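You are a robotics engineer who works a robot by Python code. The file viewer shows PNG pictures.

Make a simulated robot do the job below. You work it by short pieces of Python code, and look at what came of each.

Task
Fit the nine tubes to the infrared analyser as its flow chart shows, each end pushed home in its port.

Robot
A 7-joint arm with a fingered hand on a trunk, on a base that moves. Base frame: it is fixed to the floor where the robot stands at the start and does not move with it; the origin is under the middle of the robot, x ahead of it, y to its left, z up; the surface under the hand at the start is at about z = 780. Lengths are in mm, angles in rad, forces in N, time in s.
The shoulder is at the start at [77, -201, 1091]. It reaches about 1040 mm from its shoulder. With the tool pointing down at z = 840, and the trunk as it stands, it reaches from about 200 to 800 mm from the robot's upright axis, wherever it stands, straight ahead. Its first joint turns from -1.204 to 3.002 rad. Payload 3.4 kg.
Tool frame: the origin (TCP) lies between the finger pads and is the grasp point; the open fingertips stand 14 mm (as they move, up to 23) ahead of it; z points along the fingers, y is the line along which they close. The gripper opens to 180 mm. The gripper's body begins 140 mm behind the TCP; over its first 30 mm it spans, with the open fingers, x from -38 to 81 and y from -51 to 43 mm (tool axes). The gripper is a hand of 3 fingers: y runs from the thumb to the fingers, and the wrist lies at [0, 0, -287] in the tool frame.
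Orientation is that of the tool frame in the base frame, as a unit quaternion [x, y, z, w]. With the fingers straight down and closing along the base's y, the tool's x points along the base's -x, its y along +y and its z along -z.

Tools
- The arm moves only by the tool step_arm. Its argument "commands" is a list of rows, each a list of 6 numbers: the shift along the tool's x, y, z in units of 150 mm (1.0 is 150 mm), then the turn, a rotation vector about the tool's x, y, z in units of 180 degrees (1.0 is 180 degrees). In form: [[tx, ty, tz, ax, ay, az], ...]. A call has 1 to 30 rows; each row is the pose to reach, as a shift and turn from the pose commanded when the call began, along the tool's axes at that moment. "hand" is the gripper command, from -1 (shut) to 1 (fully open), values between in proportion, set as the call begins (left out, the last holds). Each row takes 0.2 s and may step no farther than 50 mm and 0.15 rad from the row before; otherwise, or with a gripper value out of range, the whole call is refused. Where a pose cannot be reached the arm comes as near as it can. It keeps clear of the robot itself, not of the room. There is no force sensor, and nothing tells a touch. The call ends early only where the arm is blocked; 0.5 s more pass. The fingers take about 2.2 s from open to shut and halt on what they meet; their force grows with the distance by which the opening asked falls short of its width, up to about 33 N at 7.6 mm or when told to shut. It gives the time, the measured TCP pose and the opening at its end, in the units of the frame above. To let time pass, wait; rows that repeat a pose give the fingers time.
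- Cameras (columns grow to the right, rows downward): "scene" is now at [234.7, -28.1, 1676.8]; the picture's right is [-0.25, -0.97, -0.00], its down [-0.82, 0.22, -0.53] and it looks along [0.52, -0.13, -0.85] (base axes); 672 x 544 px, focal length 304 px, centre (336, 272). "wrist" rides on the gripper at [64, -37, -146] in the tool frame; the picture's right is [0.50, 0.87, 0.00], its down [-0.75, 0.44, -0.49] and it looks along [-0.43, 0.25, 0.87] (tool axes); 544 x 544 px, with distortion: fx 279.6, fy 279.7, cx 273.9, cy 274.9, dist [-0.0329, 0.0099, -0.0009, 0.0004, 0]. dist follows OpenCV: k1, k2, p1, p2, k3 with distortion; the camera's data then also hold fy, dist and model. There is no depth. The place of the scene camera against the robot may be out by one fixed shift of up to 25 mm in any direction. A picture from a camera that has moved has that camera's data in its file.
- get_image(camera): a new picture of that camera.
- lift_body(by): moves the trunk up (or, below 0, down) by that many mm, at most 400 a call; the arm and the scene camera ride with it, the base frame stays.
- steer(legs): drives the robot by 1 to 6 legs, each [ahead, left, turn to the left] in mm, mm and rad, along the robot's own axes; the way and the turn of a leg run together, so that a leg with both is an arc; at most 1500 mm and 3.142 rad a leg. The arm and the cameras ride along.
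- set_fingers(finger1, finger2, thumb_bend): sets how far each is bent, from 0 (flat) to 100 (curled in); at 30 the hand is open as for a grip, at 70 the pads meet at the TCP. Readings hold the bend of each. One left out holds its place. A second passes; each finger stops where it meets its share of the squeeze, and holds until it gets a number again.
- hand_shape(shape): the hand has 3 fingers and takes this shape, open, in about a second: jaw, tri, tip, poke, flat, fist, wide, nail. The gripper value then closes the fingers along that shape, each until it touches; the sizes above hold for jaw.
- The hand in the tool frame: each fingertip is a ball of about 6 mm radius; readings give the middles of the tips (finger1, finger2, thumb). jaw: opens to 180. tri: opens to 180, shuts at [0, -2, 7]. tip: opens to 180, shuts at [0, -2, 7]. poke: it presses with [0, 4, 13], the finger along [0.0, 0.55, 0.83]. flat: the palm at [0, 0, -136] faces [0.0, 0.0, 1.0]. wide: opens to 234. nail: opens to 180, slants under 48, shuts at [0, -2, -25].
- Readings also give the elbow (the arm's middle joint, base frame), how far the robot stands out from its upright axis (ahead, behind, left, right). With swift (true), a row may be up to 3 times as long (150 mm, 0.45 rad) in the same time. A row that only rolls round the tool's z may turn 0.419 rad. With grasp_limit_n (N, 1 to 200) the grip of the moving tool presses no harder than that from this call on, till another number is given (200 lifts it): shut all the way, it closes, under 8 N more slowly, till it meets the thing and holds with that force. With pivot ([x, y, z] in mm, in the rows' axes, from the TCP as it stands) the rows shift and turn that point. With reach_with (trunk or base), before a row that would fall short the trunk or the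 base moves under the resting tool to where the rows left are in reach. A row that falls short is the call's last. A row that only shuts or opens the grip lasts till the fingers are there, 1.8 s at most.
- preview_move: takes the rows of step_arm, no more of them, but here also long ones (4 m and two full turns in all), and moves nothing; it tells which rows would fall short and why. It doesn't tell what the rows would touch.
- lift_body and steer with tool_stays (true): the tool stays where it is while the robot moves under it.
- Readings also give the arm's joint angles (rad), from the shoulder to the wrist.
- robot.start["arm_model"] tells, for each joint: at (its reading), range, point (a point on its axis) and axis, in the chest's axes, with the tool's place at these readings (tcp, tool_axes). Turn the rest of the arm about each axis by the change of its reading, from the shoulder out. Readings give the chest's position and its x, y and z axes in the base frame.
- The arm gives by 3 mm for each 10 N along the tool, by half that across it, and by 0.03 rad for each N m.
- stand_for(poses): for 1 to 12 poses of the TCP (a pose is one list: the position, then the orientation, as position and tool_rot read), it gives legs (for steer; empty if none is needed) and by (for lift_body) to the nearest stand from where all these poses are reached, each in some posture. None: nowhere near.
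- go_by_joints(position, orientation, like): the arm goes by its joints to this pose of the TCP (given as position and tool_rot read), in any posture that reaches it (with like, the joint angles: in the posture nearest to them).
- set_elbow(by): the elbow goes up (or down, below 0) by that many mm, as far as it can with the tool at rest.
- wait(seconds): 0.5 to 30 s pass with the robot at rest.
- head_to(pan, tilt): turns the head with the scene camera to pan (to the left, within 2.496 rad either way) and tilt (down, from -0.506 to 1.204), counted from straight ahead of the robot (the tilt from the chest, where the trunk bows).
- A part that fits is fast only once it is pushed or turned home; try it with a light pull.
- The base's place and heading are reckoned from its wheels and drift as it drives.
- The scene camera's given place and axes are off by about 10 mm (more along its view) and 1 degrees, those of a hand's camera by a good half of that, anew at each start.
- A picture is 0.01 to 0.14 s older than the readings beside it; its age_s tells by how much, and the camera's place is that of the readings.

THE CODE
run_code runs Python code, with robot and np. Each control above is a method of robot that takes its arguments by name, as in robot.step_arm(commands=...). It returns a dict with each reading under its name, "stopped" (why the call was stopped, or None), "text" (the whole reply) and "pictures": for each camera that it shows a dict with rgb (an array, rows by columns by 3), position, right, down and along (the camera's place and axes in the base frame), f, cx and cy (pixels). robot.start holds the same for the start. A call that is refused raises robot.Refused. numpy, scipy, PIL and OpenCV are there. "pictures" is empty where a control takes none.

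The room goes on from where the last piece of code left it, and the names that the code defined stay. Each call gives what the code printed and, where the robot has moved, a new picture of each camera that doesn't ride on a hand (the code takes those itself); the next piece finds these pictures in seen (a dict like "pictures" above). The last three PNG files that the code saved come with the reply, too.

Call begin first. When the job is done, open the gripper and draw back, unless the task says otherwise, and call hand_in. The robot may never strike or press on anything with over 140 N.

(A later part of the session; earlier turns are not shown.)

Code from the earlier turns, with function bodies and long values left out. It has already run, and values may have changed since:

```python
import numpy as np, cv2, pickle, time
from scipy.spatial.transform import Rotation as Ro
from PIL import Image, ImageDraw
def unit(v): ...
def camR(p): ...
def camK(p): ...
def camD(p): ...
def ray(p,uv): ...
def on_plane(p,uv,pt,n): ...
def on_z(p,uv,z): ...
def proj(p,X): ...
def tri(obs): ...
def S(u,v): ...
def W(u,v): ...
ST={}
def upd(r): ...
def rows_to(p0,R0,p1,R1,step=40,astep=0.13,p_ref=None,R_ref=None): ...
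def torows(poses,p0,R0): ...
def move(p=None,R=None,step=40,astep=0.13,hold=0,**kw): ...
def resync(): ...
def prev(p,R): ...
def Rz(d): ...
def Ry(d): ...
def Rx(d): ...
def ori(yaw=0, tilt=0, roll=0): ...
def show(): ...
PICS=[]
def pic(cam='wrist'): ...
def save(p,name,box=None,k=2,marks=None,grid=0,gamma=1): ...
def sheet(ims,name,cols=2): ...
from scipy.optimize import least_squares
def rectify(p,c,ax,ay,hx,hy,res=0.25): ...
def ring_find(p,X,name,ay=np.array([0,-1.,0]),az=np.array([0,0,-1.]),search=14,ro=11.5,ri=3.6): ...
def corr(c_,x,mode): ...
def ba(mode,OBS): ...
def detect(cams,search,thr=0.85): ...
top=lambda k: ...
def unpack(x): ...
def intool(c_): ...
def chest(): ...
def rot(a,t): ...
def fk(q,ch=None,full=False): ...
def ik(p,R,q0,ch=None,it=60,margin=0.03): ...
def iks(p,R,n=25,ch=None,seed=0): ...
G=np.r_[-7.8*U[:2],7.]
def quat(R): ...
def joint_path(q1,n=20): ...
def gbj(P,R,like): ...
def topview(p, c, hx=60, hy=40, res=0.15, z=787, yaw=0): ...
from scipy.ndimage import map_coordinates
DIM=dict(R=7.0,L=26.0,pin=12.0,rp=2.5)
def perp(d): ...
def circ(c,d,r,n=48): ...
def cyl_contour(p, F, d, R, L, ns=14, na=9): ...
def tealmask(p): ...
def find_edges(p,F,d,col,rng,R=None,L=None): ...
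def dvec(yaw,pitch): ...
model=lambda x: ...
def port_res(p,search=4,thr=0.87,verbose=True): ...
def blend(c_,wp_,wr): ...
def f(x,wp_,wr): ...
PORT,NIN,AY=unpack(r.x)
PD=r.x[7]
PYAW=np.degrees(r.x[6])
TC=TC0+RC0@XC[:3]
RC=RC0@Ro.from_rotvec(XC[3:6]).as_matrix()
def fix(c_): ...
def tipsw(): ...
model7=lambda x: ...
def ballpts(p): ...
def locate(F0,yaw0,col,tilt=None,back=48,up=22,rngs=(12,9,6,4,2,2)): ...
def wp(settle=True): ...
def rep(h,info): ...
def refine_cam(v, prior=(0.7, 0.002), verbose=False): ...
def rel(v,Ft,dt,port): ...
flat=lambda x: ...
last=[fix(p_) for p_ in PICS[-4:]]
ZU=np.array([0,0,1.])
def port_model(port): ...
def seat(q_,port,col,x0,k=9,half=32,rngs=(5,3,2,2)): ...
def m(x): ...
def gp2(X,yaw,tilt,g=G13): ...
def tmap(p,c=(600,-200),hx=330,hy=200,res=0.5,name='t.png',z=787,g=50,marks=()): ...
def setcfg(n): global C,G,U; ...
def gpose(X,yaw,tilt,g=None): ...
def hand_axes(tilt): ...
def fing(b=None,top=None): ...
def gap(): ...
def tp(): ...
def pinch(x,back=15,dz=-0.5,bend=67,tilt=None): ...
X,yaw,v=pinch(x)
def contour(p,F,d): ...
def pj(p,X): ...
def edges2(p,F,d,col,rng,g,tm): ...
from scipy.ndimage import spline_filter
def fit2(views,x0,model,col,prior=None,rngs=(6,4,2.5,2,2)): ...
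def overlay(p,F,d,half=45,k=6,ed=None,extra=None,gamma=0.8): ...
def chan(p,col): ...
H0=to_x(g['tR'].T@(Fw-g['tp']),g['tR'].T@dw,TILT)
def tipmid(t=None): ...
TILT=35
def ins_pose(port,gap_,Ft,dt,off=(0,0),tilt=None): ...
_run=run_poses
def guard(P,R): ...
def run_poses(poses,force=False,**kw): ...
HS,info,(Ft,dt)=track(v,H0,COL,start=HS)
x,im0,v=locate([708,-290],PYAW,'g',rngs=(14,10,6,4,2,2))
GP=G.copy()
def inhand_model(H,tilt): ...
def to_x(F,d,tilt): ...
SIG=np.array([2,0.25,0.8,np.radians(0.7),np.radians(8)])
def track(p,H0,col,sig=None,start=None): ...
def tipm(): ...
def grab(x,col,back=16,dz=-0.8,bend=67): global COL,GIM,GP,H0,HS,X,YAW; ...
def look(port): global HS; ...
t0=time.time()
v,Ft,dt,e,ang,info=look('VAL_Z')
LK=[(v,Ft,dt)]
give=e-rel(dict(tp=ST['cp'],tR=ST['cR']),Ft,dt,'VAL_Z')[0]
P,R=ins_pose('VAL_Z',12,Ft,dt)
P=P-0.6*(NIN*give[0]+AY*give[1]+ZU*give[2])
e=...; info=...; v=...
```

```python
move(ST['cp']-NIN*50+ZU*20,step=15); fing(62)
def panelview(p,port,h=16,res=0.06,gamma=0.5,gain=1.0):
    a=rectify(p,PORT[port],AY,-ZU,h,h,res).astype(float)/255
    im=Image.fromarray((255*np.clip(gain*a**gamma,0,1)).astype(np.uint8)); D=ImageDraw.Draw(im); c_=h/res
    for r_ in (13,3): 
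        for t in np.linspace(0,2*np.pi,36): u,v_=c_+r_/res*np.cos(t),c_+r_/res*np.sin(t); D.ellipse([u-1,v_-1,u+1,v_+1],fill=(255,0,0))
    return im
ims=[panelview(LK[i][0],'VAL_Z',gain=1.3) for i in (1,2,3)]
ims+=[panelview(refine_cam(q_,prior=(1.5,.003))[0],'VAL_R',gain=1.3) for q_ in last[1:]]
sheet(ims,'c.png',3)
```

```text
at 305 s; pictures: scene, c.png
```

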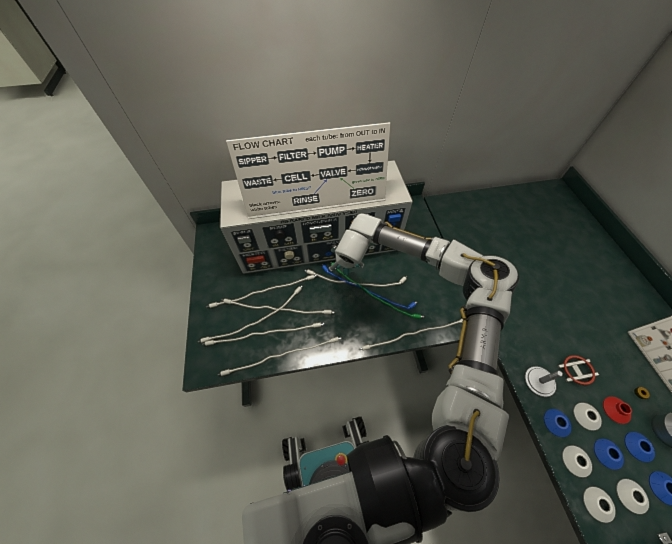

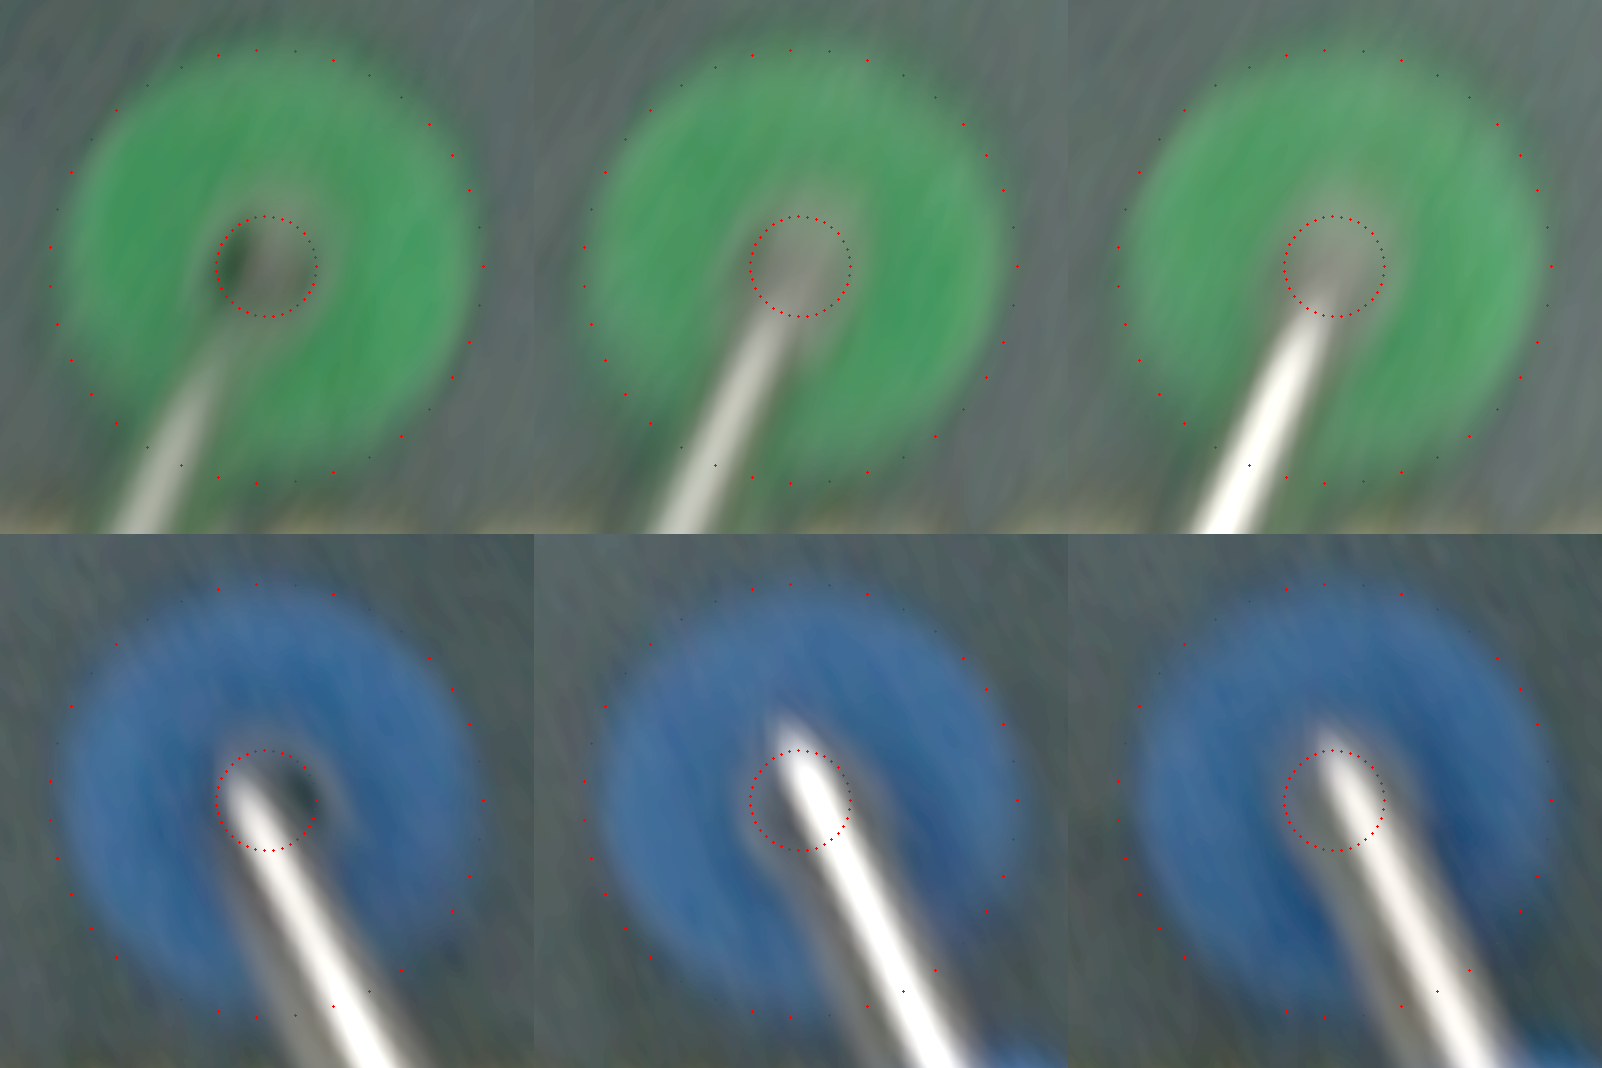

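```python
def sideview(p,F,d,res=0.05,gamma=0.6,a=-38,b=18):
    v_=F-p['position']; s=unit(np.cross(d,v_))
    im=rectify(p,F+d*(a+b)/2,d,s,(b-a)/2,9,res).astype(float)/255
    im=Image.fromarray((255*im**gamma).astype(np.uint8)); D=ImageDraw.Draw(im)
    for t in range(a+(a%2),b,2):
        u=(t-a)/res; D.line([u,0,u,8 if t%10 else 20],fill=(255,255,0)); D.line([u,im.height-8,u,im.height],fill=(255,255,0))
        if t%10==0: D.text((u+2,10),str(t),fill=(255,255,0))
    for t in range(-8,9,1): D.line([im.width-(8 if t else 20),(t+9)/res,im.width,(t+9)/res],fill=(255,255,0))
    return im
allw=[fix(p_) for p_ in PICS if p_['cam']=='wrist']
cands=[]
for nm,F0,yw in [('w4',[670,-42,789],-52),('w3',[705,-103,789],-85),('w5',[541,-132,789],-103)]:
    d_=dvec(np.radians(yw),0)
    for p_ in allw:
        v_=np.array(F0)-p_['position']; D_=np.linalg.norm(v_); uv=proj(p_,F0)
        if v_@p_['along']>0 and 20<uv[0]<520 and 20<uv[1]<240 and abs(v_@d_)/D_<0.22: cands.append((D_,nm,F0,yw,p_['id'],p_))
cands.sort(key=lambda c_:c_[0]); print([(round(c_[0]),c_[1],c_[4]) for c_ in cands[:14]])
ims=[];seen_=set()
for D_,nm,F0,yw,i_,p_ in cands:
    key=(nm,round(D_/8))
    if key in seen_: continue
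    seen_.add(key)
    xf,info=fit2([p_],[F0[0],F0[1],np.radians(yw)],flat,'w',rngs=(8,5,3,2))
    if info['n']<40: continue
    print(nm,i_,round(D_),xf,info['n']); ims.append(sideview(p_,*flat(xf)[:2]))
    if len(ims)==4: break
sheet(ims,'c.png',1)
```

```text
[(164, 'w3', 71), (164, 'w3', 72), (165, 'w5', 51), (169, 'w5', 50), (171, 'w3', 70), (174, 'w3', 69), (190, 'w3', 60), (191, 'w3', 59), (191, 'w3', 58), (191, 'w3', 61), (192, 'w3', 62), (192, 'w3', 63), (192, 'w4', 37), (193, 'w3', 57)]
w3 71 164 [ 706.658 -103.013   -1.495] 52
w3 70 171 [ 705.906 -103.869   -1.493] 48
w3 69 174 [ 707.419 -103.73    -1.463] 45
w4 37 192 [670.713 -42.339  -0.9  ] 48
at 305 s; pictures: c.png
```

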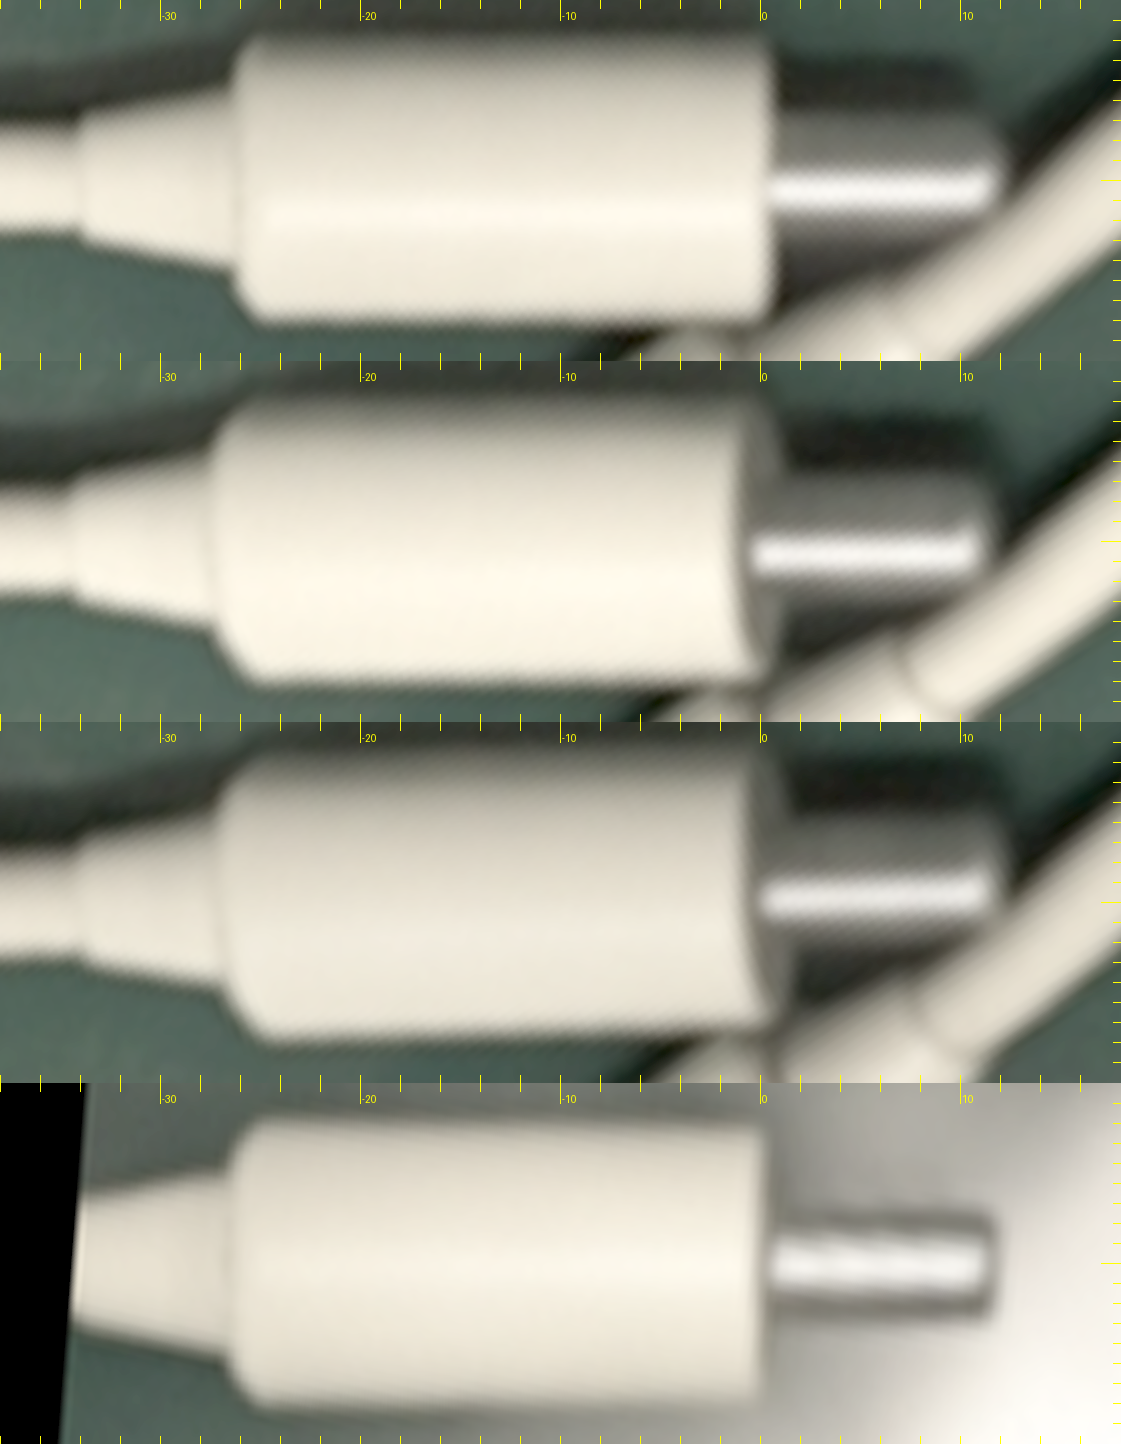

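```python
DIM.update(R=7.0,L=26.0,pin=12.0,rp=3.0,r0=4.5,r1=3.1,Ls=8.0); ZP=789.0; ZB=0.0
flat=lambda x:(np.array([x[0],x[1],ZP+ZB]),dvec(x[2],0))
move(*gpose([670,-240,850],5,TILT),step=30); v=wp(); tmap(v,(680,-250),200,120,res=0.35)
```

```text
at 307 s; pictures: scene, t.png
```

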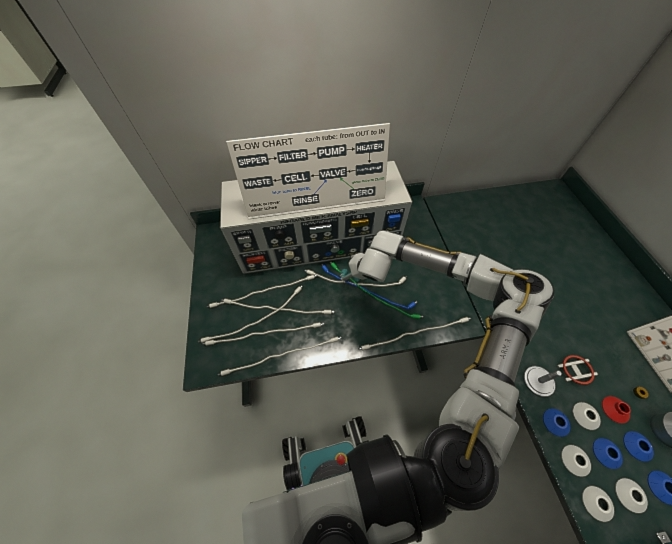

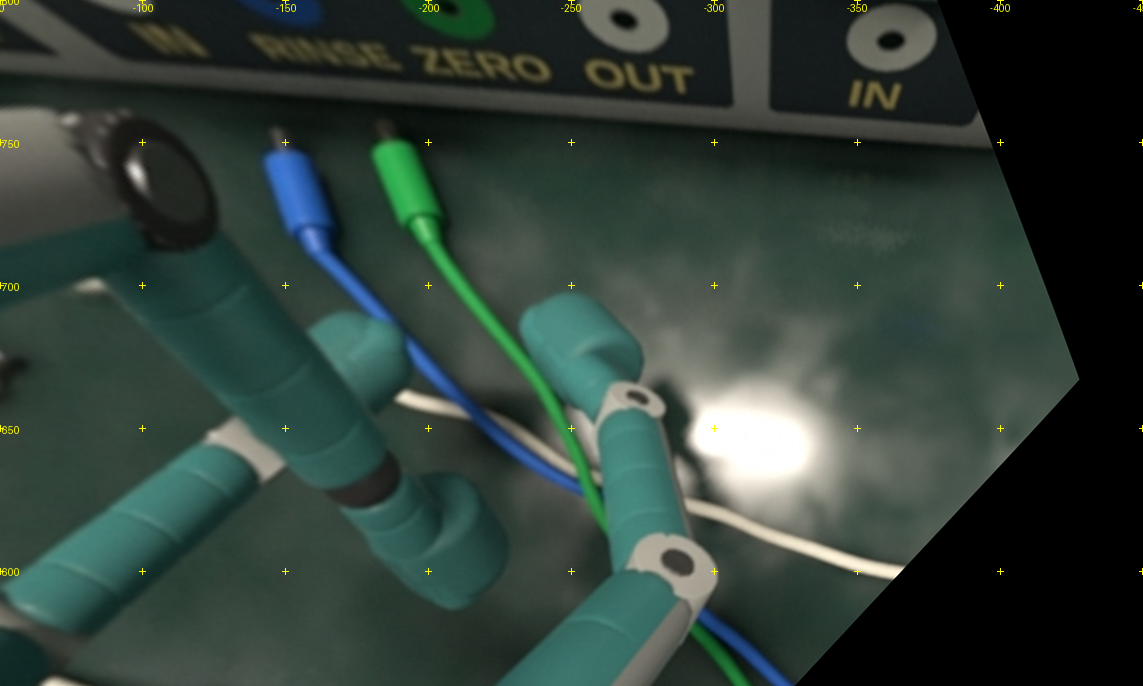

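```python
lib7=r'''
def lum(p): 
    a=p['rgb'].astype(np.float32); return a.mean(2)
def axial_pts(p,F,d):
    v=F-p['position']; e=unit(v-(v@d)*d); s=np.cross(d,e)
    pts=[F+11.3*d-3*e]+[F-25.4*d+6.9*(-e*np.cos(t)+s*np.sin(t)) for t in(-0.45,-0.15,0.15,0.45)]
    return np.array(pts),e,s
def axial_meas(p,F,d,col,L_):
    pts,e,s=axial_pts(p,F,d); uv=pj(p,pts); n=pj(p,pts+0.1*d)-uv; n/=np.linalg.norm(n,axis=1)[:,None]
    E=uv.copy(); ok=np.zeros(len(pts),bool)
    a=p['rgb'].astype(np.float32); g=a.min(2)
    ss=np.arange(-7.5,4.01,0.1); ls=np.arange(-2.6,2.61,0.2)
    P3=pts[0][None,None]+ss[None,:,None]*d+ls[:,None,None]*s; U_=pj(p,P3.reshape(-1,3)).reshape(len(ls),len(ss),2)
    I=map_coordinates(g,[U_[...,1],U_[...,0]],order=1)
    m_=(ss>-6.5)&(ss<-2.5); j=I[:,m_].mean(1).argmax(); pr=I[max(j-1,0):j+2].mean(0)
    hi=pr[m_].mean(); side=I[:,m_].mean(1).min()
    gr=np.r_[np.zeros(5),pr[:-10]-pr[10:],np.zeros(5)]; gr[(ss<-3)|(ss>3)]=0; k=gr.argmax()
    if hi-side>25 and gr[k]>12:
        w=np.clip(gr-0.5*gr[k],0,None)*(abs(ss-ss[k])<1.3); s0=(w*ss).sum()/w.sum()
        E[0]=pj(p,(pts[0]+s0*d)[None])[0]; ok[0]=True
    g=a[...,{'w':0,'b':2,'g':1}[col]]; t=np.arange(-4,4.01,0.25)
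    for i in range(1,len(pts)):
        X=uv[i]+t[:,None]*n[i]; pr=map_coordinates(g,[X[:,1],X[:,0]],order=1); gr=pr[6:]-pr[:-6]; k=gr.argmax()
        if gr[k]>8 and 0<k<len(gr)-1:
            tt=t[3:-3]; w=np.clip(gr-0.5*gr[k],0,None)*(abs(tt-tt[k])<1.6); E[i]=uv[i]+n[i]*(w*tt).sum()/w.sum(); ok[i]=True
    return E,n,ok
AXW=np.array([2.5,1,1,1,1])
def fit3(p,x0,model,col,prior=None,rngs=(6,3,2),ref=None):
    # one view; ref: residuals of the same features in a picture whose pose is known
    x=np.array(x0,float); nx=len(x); x=np.r_[x,0,0]
    g=(spline_filter(chan(p,col),output=np.float32),tealmask(p))
    for it,rng in enumerate(rngs):
        F,d=model(x[:nx])[:2]; E,n,ok,tag,side=edges2(p,F,d,col,rng,*g); Ea,na,oka=axial_meas(p,F,d,col,None)
        if it<len(rngs)-2 or ref is None: oka_=oka&False
        else: oka_=oka&np.isfinite(ref[1])
        b0=0 if ref is None else np.nan_to_num(ref[0]); b1=0 if ref is None else np.nan_to_num(ref[1])
        def raw(x):
            F,d=model(x[:nx])[:2]
            return ((pj(p,contour(p,F,d)[0])-E)*n).sum(1)+np.where(tag==3,x[nx+1],x[nx]),((pj(p,axial_pts(p,F,d)[0])-Ea)*na).sum(1)
        def f(x):
            r0,r1=raw(x)
            return np.r_[(r0-b0)[ok],((r1-b1)*AXW)[oka_],x[nx:]/0.5,prior(x[:nx]) if prior else (x[:nx]-x0)*1e-3]
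        r=least_squares(f,x,loss='soft_l1',f_scale=max(0.5,rng/4),max_nfev=15); x=r.x
    r0,r1=raw(x); N=int(ok.sum())
    return x[:nx],dict(n=N,med=float(np.median(abs(r.fun[:N]))) if N else 9,ed=[(E,n,ok,tag)],tags=[int((ok&(tag==t)).sum()) for t in range(4)],
        res=(np.where(ok,np.clip(r0,-0.7,0.7),np.nan),np.where(oka,r1,np.nan)),ax=np.where(oka,r1-b1,np.nan))
'''
open('lib7.py','w').write(lib7); exec(lib7)
g=GIM[0]
xf,info=fit3(g,x,flat,'g'); REF=info['res']; print(xf,info['n'],REF[1]); Fw,dw=flat(xf)
H0=to_x(g['tR'].T@(Fw-g['tp']),g['tR'].T@dw,TILT); rep(H0,info)
for sig in (np.array([2,0.25,0.8,np.radians(0.7),np.radians(8)]),np.array([3,0.5,2,np.radians(4),np.radians(8)])):
  hs=H0
  for q_,_,_ in LK[:3]:
    m=inhand_model(None,TILT); hs,info=fit3(intool(q_),hs,m,'g',prior=lambda x:(x-H0)/sig*0.4,ref=REF,rngs=(5,3,2,2)); rep(hs,info); print('      ',info['ax'],rel(q_,*m(hs),'VAL_Z'))
```

```text
[ 709.385 -271.018    0.223] 32 [ 1.958  0.381  0.06  -0.311  0.151]
  h [16.7 -0.6  1.3] [ 2.9 -0.1] 32 0.25 [11, 9, 2, 10]
  h [15.5 -0.6  0.5] [4.6 3.3] 31 0.43 [11, 9, 2, 9]
       [-0.052 -0.307 -0.411 -0.242 -0.069] (array([-9.948, -0.293,  0.878]), array([-1.654,  3.543]))
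  h [15.3 -0.6  0.8] [5.  4.3] 33 0.29 [11, 9, 3, 10]
       [ 0.03   0.069 -0.365 -0.221  0.218] (array([-1.911, -1.466, -0.774]), array([-1.975, -3.289]))
  h [12.6 -0.6 -0.9] [4.8 4.3] 33 0.34 [10, 9, 4, 10]
       [ 0.118  0.051 -0.017 -0.06  -0.059] (array([ 0.049, -0.977, -1.373]), array([-1.735, -3.344]))
  h [16.  -0.  -0.8] [4.3 4. ] 33 0.54 [11, 9, 3, 10]
       [-0.094 -0.24  -0.344 -0.186 -0.005] (array([-9.416, -0.724, -0.048]), array([-1.37 ,  4.218]))
  h [15.4 -0.5  0.5] [5.1 4.2] 33 0.33 [11, 9, 3, 10]
       [-0.006  0.18  -0.272 -0.147  0.247] (array([-1.843, -1.616, -1.019]), array([-2.068, -3.325]))
  h [12.9 -0.2 -1.6] [4.8 4.7] 33 0.32 [10, 9, 4, 10]
       [ 0.061  0.158  0.038 -0.008 -0.029] (array([ 0.26 , -1.326, -1.957]), array([-1.757, -2.966]))
at 307 s; pictures: none, as the robot has not moved
```

```python
SIG=np.array([3,0.4,1.5,np.radians(3),np.radians(8)])
def track(p,start=None):
    m=inhand_model(None,TILT); pr=H0.copy(); pr[1:3]+=(hand_axes(TILT).T@(tipm()-GP))[1:]*0.6
    h,info=fit3(intool(p),HS if start is None else start,m,COL,prior=lambda x:(x-pr)/SIG*0.4,ref=REF,rngs=(6,3,2,2))
    return h,info,m(h)
def locate(F0,yaw0,col,back=48,up=22,rngs=(12,9,6,4,2,2)):
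    d=dvec(np.radians(yaw0),0); X=np.array([F0[0],F0[1],ZP])-back*d+[0,0,up]
    if not move(*gpose(X,yaw0,TILT),step=30): raise Exception('move')
    v=wp()
    x,info=fit2([v],[F0[0],F0[1],np.radians(yaw0)],flat,col,rngs=rngs); print('loc',x[:2].round(1),round(np.degrees(x[2]),1),info['n'],round(info['med'],2),info['tags'])
    return x,overlay(v,*flat(x)[:2],ed=info['ed'][0]),v,info
def pinch(x,back=16,dz=0.3,bend=68):
    F=np.array([x[0],x[1],ZP]); yaw=np.degrees(x[2]); d=dvec(x[2],0); X=F-back*d
    s=np.sin(np.radians(TILT))
    move(*gpose(X+[0,0,18],yaw,TILT)); move(*gpose(X+[0,0,4.5*s+dz],yaw,TILT),step=10)
    fing(65)
    move(*gpose(X+[0,0,dz+0.5],yaw,TILT)); v=wp(); print(' pre',round(gap(),1),tipsw()[list(C['idx']),2].round(1))
    fing(bend)
    return X,yaw,v
def grab(x,col,back=16,dz=0.3,bend=68):
    global H0,HS,COL,X,YAW,GP,GIM,REF
    X,YAW,v=pinch(x,back=back,dz=dz,bend=bend); g=wp(); GP=tipm(); print(' shut',tp(),tipsw()[list(C['idx']),2].round(1))
    xf,info=fit3(g,x,flat,col,rngs=(9,6,4,2,2)); Fw,dw=flat(xf); REF=info['res']
    H0=to_x(g['tR'].T@(Fw-g['tp']),g['tR'].T@dw,TILT); HS=H0.copy(); COL=col; rep(H0,info); print('  ref',REF[1].round(1))
    GIM=(g,Fw,dw)
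    return inhand_model(None,TILT)(H0)
def ring_masked(p,port,search=3.5):
    # centre of the target ring from its upper outer edge, whatever covers the lower part
    res=0.25;H=16.; X=PORT[port]
    im=rectify(p,X,AY,-ZU,H+search,H+search,res).astype(np.float32)
    g=im[...,2]-0.6*im[...,0] if port in('RINSE_O','VAL_R') else im[...,1]-0.6*im[...,2] if port in('ZERO_O','VAL_Z') else im[...,0]
    xs=np.arange(-H,H+1e-6,res); xx,yy=np.meshgrid(xs,xs); rr=np.hypot(xx,yy)
    c_=p['position']-X; aw=-unit([c_@AY,-c_[2]])
    al=xx*aw[0]+yy*aw[1]; pe=abs(xx*aw[1]-yy*aw[0])
    mask=((rr>8.5)&(rr<H)&((al<-4)|(pe>9.5))).astype(np.float32)
    T=cv2.GaussianBlur((rr<12.7).astype(np.float32),(0,0),3)
    M=np.nan_to_num(cv2.matchTemplate(g,T,cv2.TM_CCOEFF_NORMED,mask=mask),nan=0,posinf=0,neginf=0)
    j,i=np.unravel_index(M.argmax(),M.shape)
    return X+AY*(i*res-search)-ZU*(j*res-search),float(M.max())
def refine2(v,port,prior=(1.2,0.002)):
    pr=port_res(v,verbose=False,thr=0.86); w_={k:0.4 for k in pr}
    if port not in pr or pr[port] is None or True:
        Y,sc=ring_masked(v,port)
        if sc>0.8 and port not in pr: pr[port]=(Y,proj(v,Y))
    if not pr: return v,0
    X_=np.array([PORT[k] for k in pr]); uv=np.array([o[1] for o in pr.values()]); sg=np.array([0.2 if k==port else 0.6 for k in pr])[:,None]
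    def mk(x):
        d=dict(v); R=Ro.from_rotvec(x[3:]).as_matrix()@v['tR']; P=v['tp']+x[:3]
        d['tp'],d['tR']=P,R; d['position']=P+R@TC; d['right'],d['down'],d['along']=(R@RC).T; return d
    r=least_squares(lambda x:np.r_[((pj(mk(x),X_)-uv)/sg).ravel(),x[:3]/prior[0],x[3:]/prior[1]],np.zeros(6),loss='soft_l1',x_scale=[1,1,1,.003,.003,.003])
    return mk(r.x),len(pr)+(0.5 if port in pr else 0)
LK=[]
def look(port,settle=False):
    global HS
    v=wp(settle); HS,info,(Ft,dt)=track(v); v2,n=refine2(v,port); e,ang=rel(v2,Ft,dt,port)
    ec,_=rel(dict(tp=ST['cp'],tR=ST['cR']),Ft,dt,port)
    tipw=v2['tp']+v2['tR']@(Ft+12*dt); rd=tipw-v2['position']; rd=np.array([rd@NIN,rd@AY,rd[2]]); hit=(e-rd*e[0]/rd[0])[1:]
    print('t',ST['r']['t'],'h',HS[:3].round(1),np.degrees(HS[3:]).round(1),info['n'],round(info['med'],2),'ax',info['ax'][0].round(1),'| tip',e.round(1),ang.round(1),'ray',hit.round(1),'n',n,'give',(e-ec).round(1),'gap',round(gap(),1),'mid',(hand_axes(TILT).T@(tipm()-GP)).round(1))
    o=dict(v=v2,Ft=Ft,dt=dt,e=e,ang=ang,info=info,hit=hit,give=e-ec,port=port); LK.append(o); return o
def showlk(os_,name='c.png'):
    ims=[overlay(o['v'],o['v']['tp']+o['v']['tR']@o['Ft'],o['v']['tR']@o['dt'],half=42,k=5,gamma=0.6,extra=circ(PORT[o['port']],NIN,12.7,36)) for o in os_]
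    ims+=[panelview(o['v'],o['port'],res=32/420,gain=1.25).resize((420,420)) for o in os_]
    sheet(ims,name,len(os_))
fing(63)
x,im0,v,info=locate([749,-187],20,'g')
assert info['n']>35 and info['med']<0.45
Ft,dt=grab(x,'g')
move(ST['cp']+ZU*12-NIN*8,step=10)
P,R=ins_pose('VAL_Z',22,Ft,dt); move(P,R,step=15,astep=0.08); o=look('VAL_Z',True)
P,R=ins_pose('VAL_Z',15,o['Ft'],o['dt']); move(P,R,step=5); o=look('VAL_Z',True)
showlk(LK[-2:])
```

```text
loc [ 745.7 -189.4] 22.7 50 0.14 [[28, 9, 4, 9]]
 pre 31.1 [788.3 788.8]
 shut (315.3, [68.0, 68.0, 100.0], [[10.4, 3.4, 7.1], [-10.8, 4.4, 7.2], [-0.6, 52.8, -37.8]], 21.2) [791.4 790.7]
  h [17.  -0.1 -1.8] [ 7.1 -0.2] 28 0.24 [9, 9, 2, 8]
  ref [0.2 2.1 1.7 1.3 1.8]
t 319.1 h [16.8 -0.1 -1.9] [9.6 1.5] 29 0.32 ax -0.0 | tip [-9.8 -1.5  1.6] [-2.7  1.5] ray [ -8.7 -14.8] n 2.5 give [ 0.4 -0.3  0.9] gap 21.2 mid [0. 0. 0.]
t 320.6 h [17.  -0.1 -2.2] [10.1  2.1] 29 0.35 ax 0.0 | tip [-2.4 -1.1 -0.2] [-0.8  0.6] ray [-2.8 -4.3] n 2.5 give [ 0.4 -0.8 -0.2] gap 21.2 mid [0. 0. 0.]
at 321 s; pictures: scene, c.png
```

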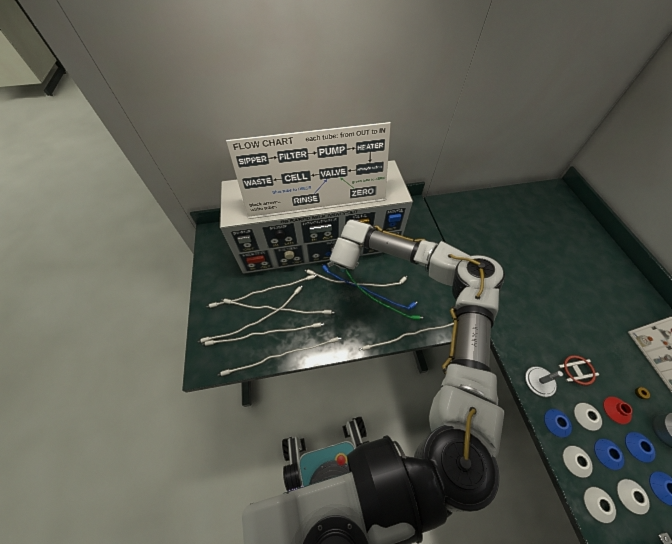

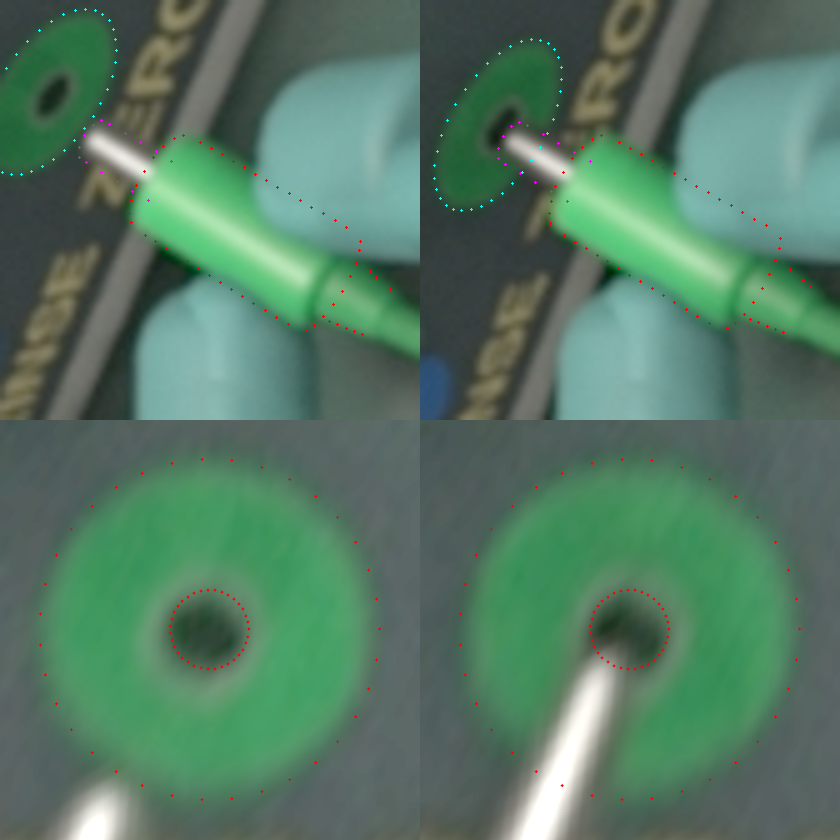

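```python
def preref(v,x,col):
    xf,info=fit3(v,x,flat,col,rngs=(5,3,2,2)); return xf,info
g=GIM[0]; vpre=fix(PICS[g['id']-1])
xf,info=preref(vpre,x,'g'); print(xf,info['n'],info['res'][1]); REF=info['res']
gold=[p_ for p_ in PICS if p_['cam']=='wrist' and abs(p_['tp'][1]+272)<4 and p_['tp'][2]<801]; print([(p_['id'],p_['tp']) for p_ in gold])
xo,io=preref(fix(gold[0]),[707.8,-270.5,0.18],'g'); print(xo,io['n'],io['res'][1])
H0=np.array([17,0,0.,np.radians(3),0]); SIG=np.array([3,0.4,1.0,np.radians(5),np.radians(8)])
for q_ in [g,LK[-2]['v'],LK[-1]['v']]:
    h,info,(Ft,dt)=track(q_); rep(h,info); print('    ',info['ax'],rel(q_,Ft,dt,'VAL_Z'))
sheet([overlay(vpre,*flat(xf),half=42,k=8,gamma=0.7),overlay(intool(q_),Ft,dt,half=42,k=8,gamma=0.7)],'c.png')
```

```text
[ 745.533 -189.484    0.399] 41 [1.277 0.748 0.459 0.073 0.56 ]
[(88, array([ 694. , -272.5,  797.6])), (89, array([ 693.9, -272.9,  797.2]))]
[ 708.489 -270.968    0.173] 39 [ 2.368  0.594  0.046 -0.295  0.144]
  h [16.6 -0.4 -1. ] [5.4 3.5] 29 0.13 [9, 9, 2, 9]
     [ 0.02   0.087 -0.085 -0.064  0.089] (array([ -8.874, -45.337, -38.675]), array([-30.615,   3.674]))
  h [16.6 -0.2 -1.6] [7.7 5.4] 30 0.46 [10, 9, 2, 9]
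     [-0.029 -0.283 -0.073 -0.051  0.095] (array([-10.134,  -0.494,   3.838]), array([-0.817,  5.5  ]))
  h [16.7 -0.2 -1.9] [8.5 6.1] 29 0.4 [10, 9, 2, 8]
     [ 0.039  0.021  0.105 -0.097  0.153] (array([-2.71 , -0.125,  2.15 ]), array([0.892, 4.582]))
at 321 s; pictures: c.png
```

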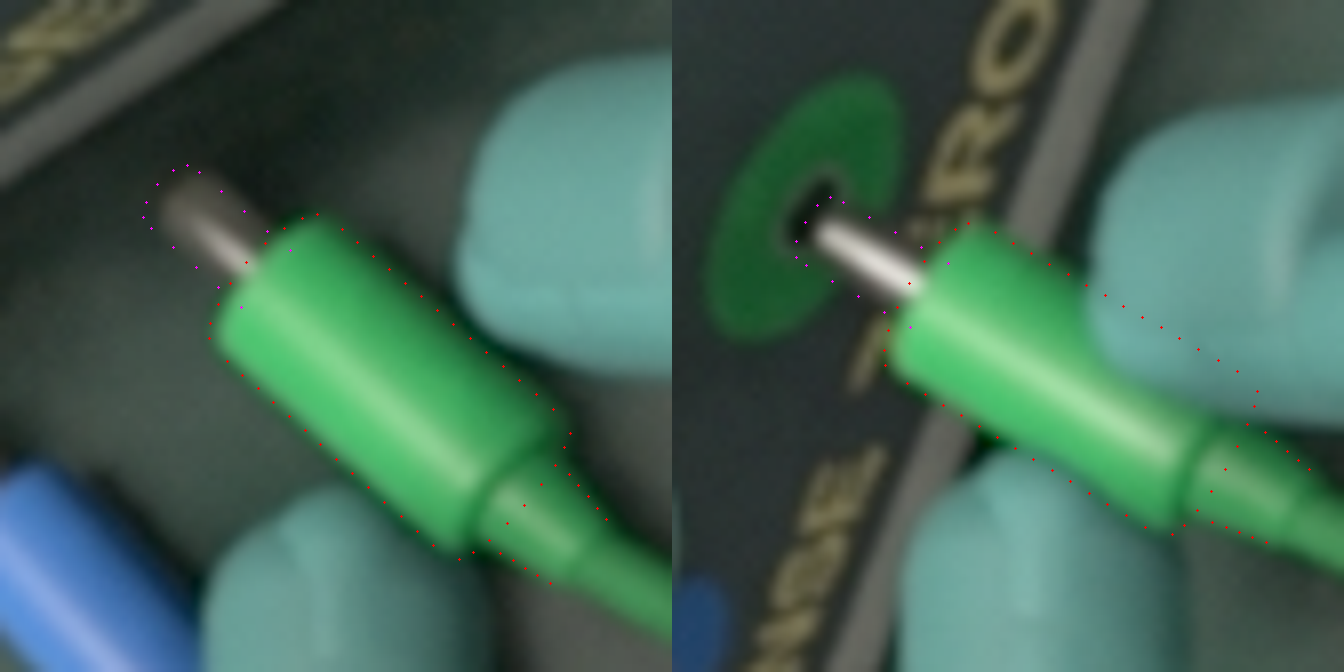

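```python
REF=(REF[0],np.r_[0.4,REF[1][1:]])
n0=len(LK)
move(ST['cp']-ZU*1.0+AY*0.4)
for k in range(3):
    move(ST['cp']+NIN*2,step=2); o=look('VAL_Z',True)
showlk(LK[n0:])
```

```text
t 322.7 h [16.7 -0.2 -2.7] [10.8  6.4] 28 0.42 ax 0.2 | tip [-0.8 -0.9  1.1] [-1.4  4.9] ray [-1.5 -0.3] n 2.5 give [ 0.4 -0.7  0.4] gap 21.5 mid [-1.   0.1 -0.3]
t 324.6 h [16.8 -0.2 -3. ] [10.6  7.8] 27 0.37 ax 0.4 | tip [ 0.7 -0.6  1.1] [-1.2  6.3] ray [-0.1  2.3] n 2.5 give [-0.1 -0.6  0. ] gap 21.5 mid [-0.9  0.1 -0.3]
t 325.8 h [16.7 -0.1 -3.2] [10.8  6.7] 27 0.57 ax 2.0 | tip [ 3.1 -0.9 -0.6] [-1.4  5.1] ray [1.3 4.7] n 2.5 give [ 0.3 -0.7 -0.9] gap 21.5 mid [-0.9  0.1 -0.3]
at 326 s; pictures: scene, c.png
```

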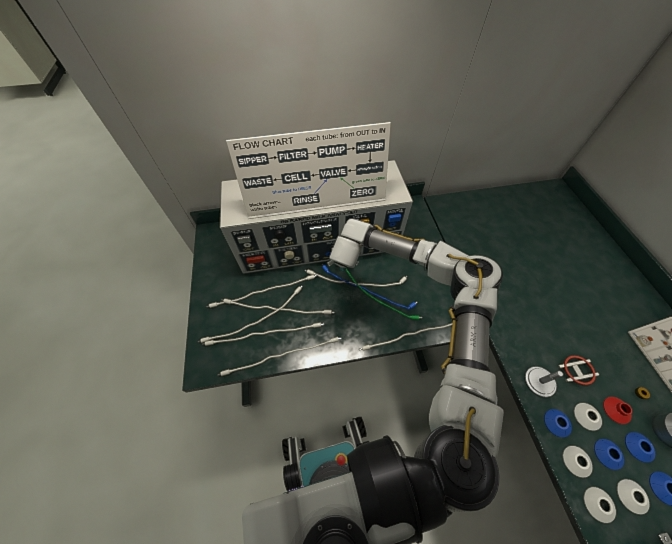

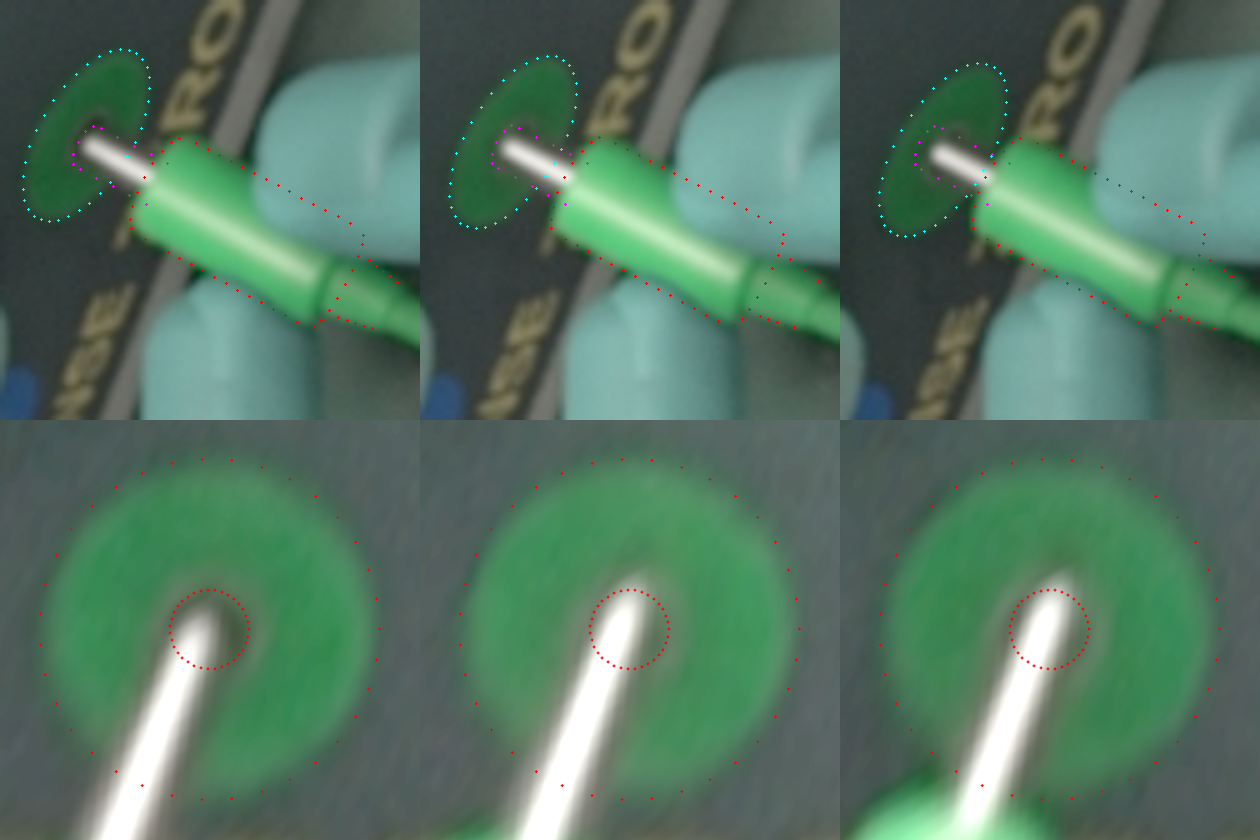

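```python
def level(port,dyaw,dpitch,**kw):
    # turn the hand about the port's mouth so that the plug's direction changes by (toward +AY, up) degrees
    Rr=Ro.from_rotvec(np.radians(-dyaw)*ZU+np.radians(dpitch)*AY).as_matrix(); c_=PORT[port]
    return c_+Rr@(ST['cp']-c_),Rr@ST['cR']
P,R=level('VAL_Z',1,-4.5); print((R@ST['cR'].T@NIN)@AY,(R@ST['cR'].T@NIN)[2])
n0=len(LK); move(P,R,astep=0.04); o=look('VAL_Z',True)
for k in range(3):
    d0=o['e'][0]; move(ST['cp']+NIN*2,step=2); o=look('VAL_Z',True)
    if o['e'][0]-d0<0.6: break
showlk(LK[n0:])
```

```text
0.017434469069990258 -0.07845511081495639
t 327.5 h [16.5 -0.3 -3. ] [11.3  6.8] 26 0.33 ax 2.7 | tip [ 3.1 -0.7 -0. ] [-0.9  0.8] ray [1.7 6.2] n 2.5 give [ 0.4 -0.5 -0.4] gap 20.7 mid [-0.5 -0.3  0.3]
t 328.9 h [16.6 -0.3 -3. ] [11.1  7.5] 27 0.33 ax 2.7 | tip [ 4.5 -0.8 -0.4] [-0.6  1.5] ray [2.8 8.7] n 2.5 give [-0.2 -0.7 -1.1] gap 20.7 mid [-0.5 -0.3  0.3]
t 330.5 h [16.8 -0.4 -2.7] [ 9.9 10.3] 27 0.36 ax nan | tip [6.6 0.1 2.5] [0.6 4.3] ray [ 5.2 15.7] n 3.5 give [-0.2 -0.5  0. ] gap 20.7 mid [-0.5 -0.3  0.3]
t 331.7 h [16.1 -0.7 -2.5] [11.   8.7] 26 0.3 ax nan | tip [ 7.9 -0.4  1.8] [-0.5  2.7] ray [ 6.  17.9] n 3.5 give [-0.2 -0.7 -0.1] gap 20.7 mid [-0.5 -0.3  0.3]
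at 332 s; pictures: scene, c.png
```

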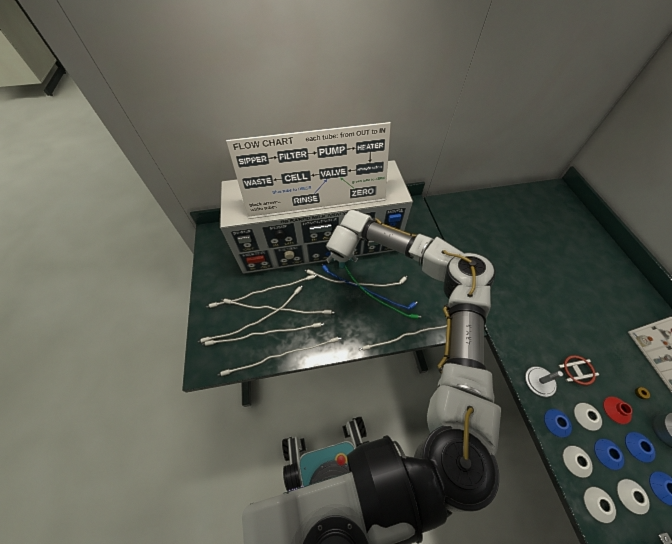

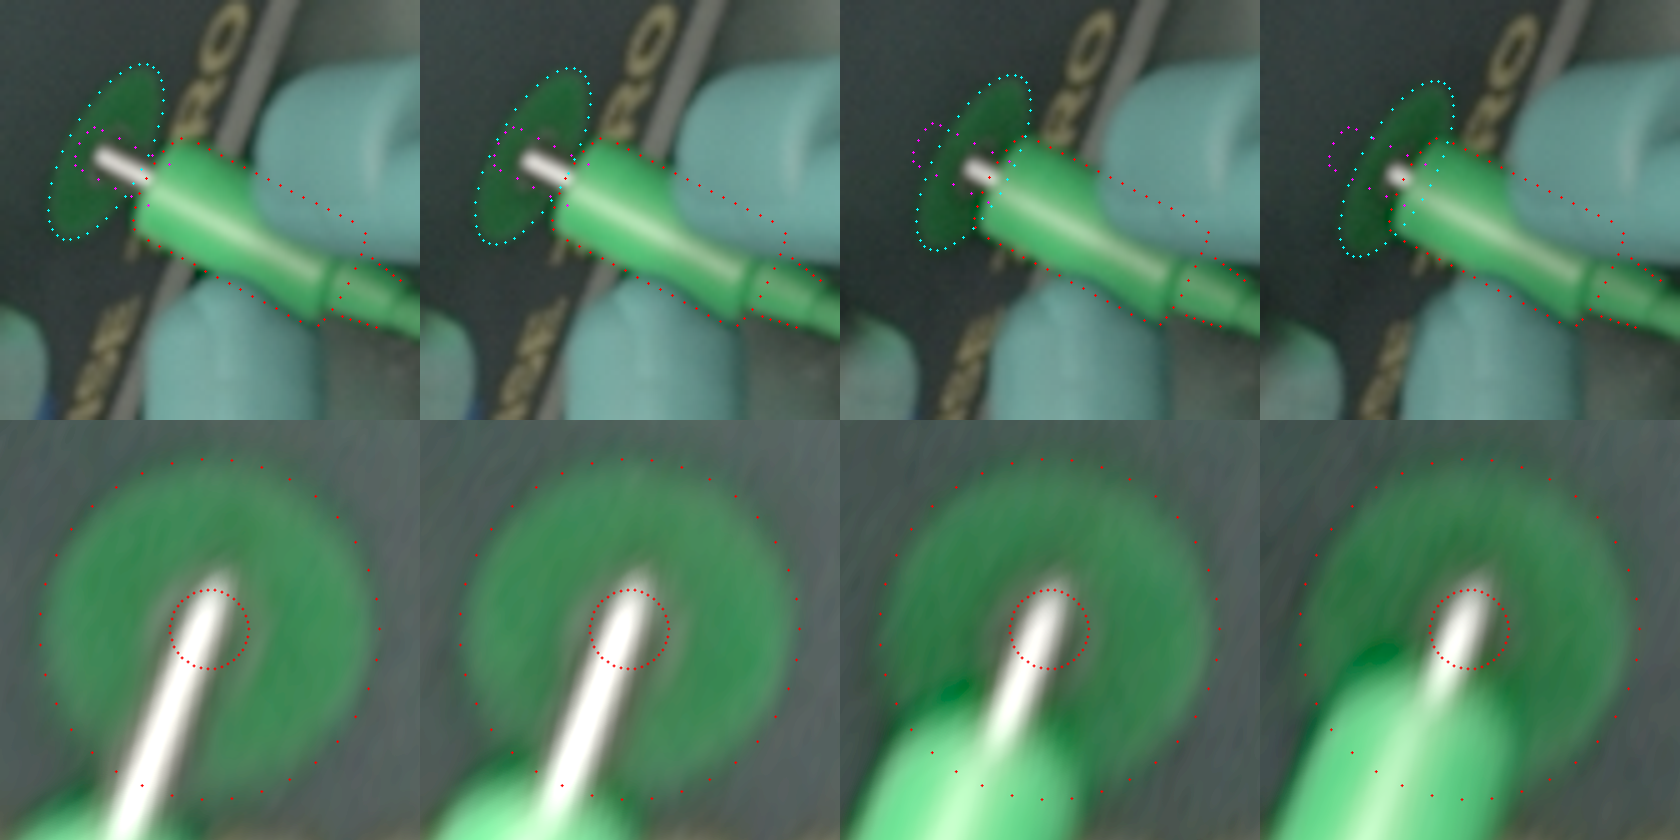

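```python
n0=len(LK)
for k in range(4):
    d0=o['e'][0]; move(ST['cp']+NIN*2,step=2); o=look('VAL_Z',True)
    if o['e'][0]-d0<0.5: break
showlk(LK[n0:])
```

```text
t 333.0 h [15.5 -0.6 -3.3] [10.5  9.4] 26 0.2 ax nan | tip [ 8.5 -0.4  1.7] [-0.1  3.3] ray [ 6.5 19.2] n 4.5 give [-0.9 -0.8  0.4] gap 20.0 mid [-2.2 -0.3 -0.9]
t 334.2 h [14.6 -0.9 -3.3] [10.7  9.9] 23 0.18 ax nan | tip [ 8.8 -0.3  1.8] [-0.4  3.8] ray [ 6.9 20.3] n 4.5 give [-1.6 -0.9  0.3] gap 20.0 mid [-2.5 -0.4 -0.7]
at 334 s; pictures: scene, c.png
```

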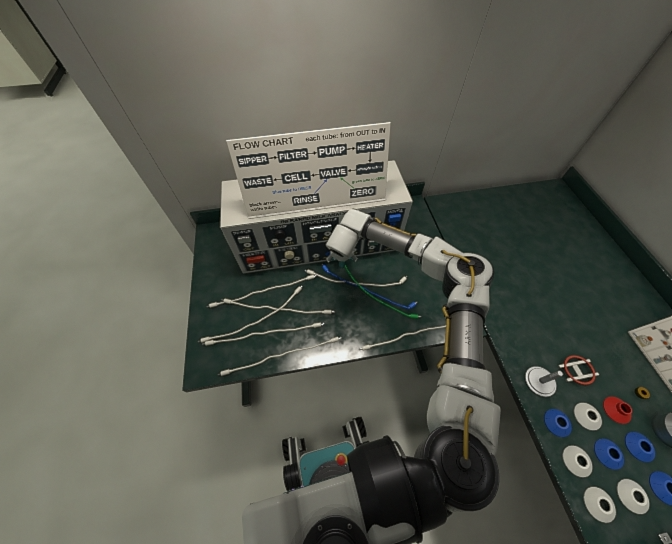

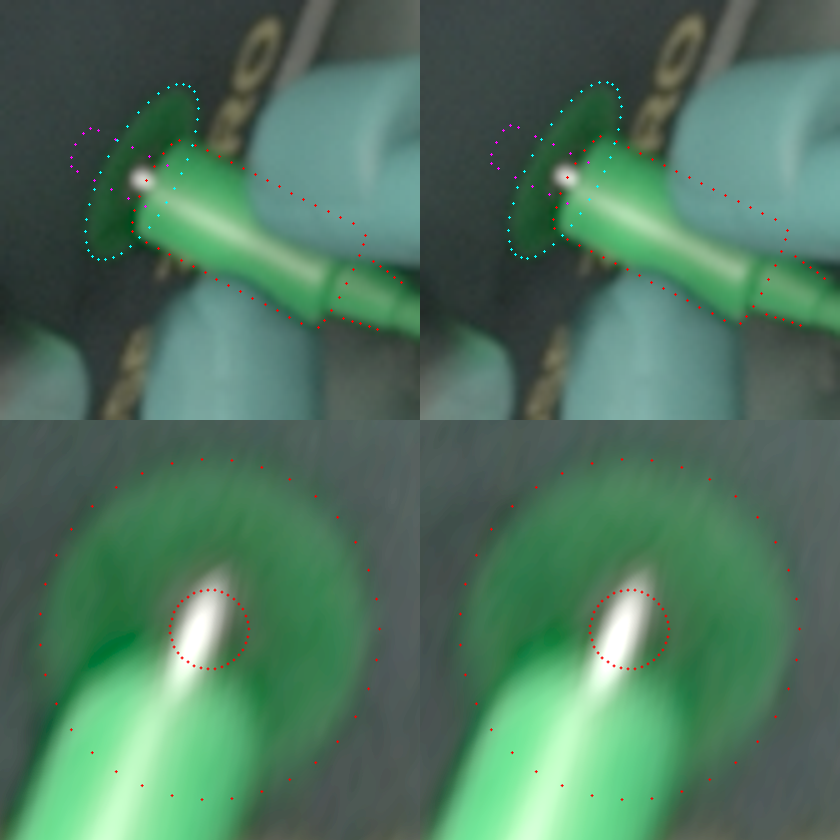

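```python
n0=len(LK)
for k in range(3):
    move(ST['cp']+NIN*2-ZU*0.3,step=2); o=look('VAL_Z',True)
    if o['e'][0]>11.3 or gap()<18.3 or HS[0]<11: break
showlk(LK[n0:])
```

```text
t 335.4 h [14.2 -0.7 -4.2] [ 9.8 11. ] 24 0.2 ax nan | tip [9.1 0.1 2.6] [0.6 4.8] ray [ 7.5 21.9] n 5.5 give [-2.9 -0.8  1.8] gap 19.8 mid [-2.7 -0.5 -1.2]
t 337.0 h [12.6 -0.  -4.1] [ 2.9 24.8] 20 0.5 ax nan | tip [10.3  2.   7. ] [ 7.  18.4] ray [10.4 28.6] n 4.5 give [-0.8 -0.9  0.9] gap 20.7 mid [-5.5  0.  -2.4]
t 339.0 h [12.3 -0.4 -3.4] [-5.1 21.4] 13 0.25 ax nan | tip [14.   5.1  7.6] [14.3 15.4] ray [15.9 37.3] n 5.5 give [ 1.4 -1.2  2.4] gap 20.8 mid [-2.8 -0.5 -2. ]
at 339 s; pictures: scene, c.png
```

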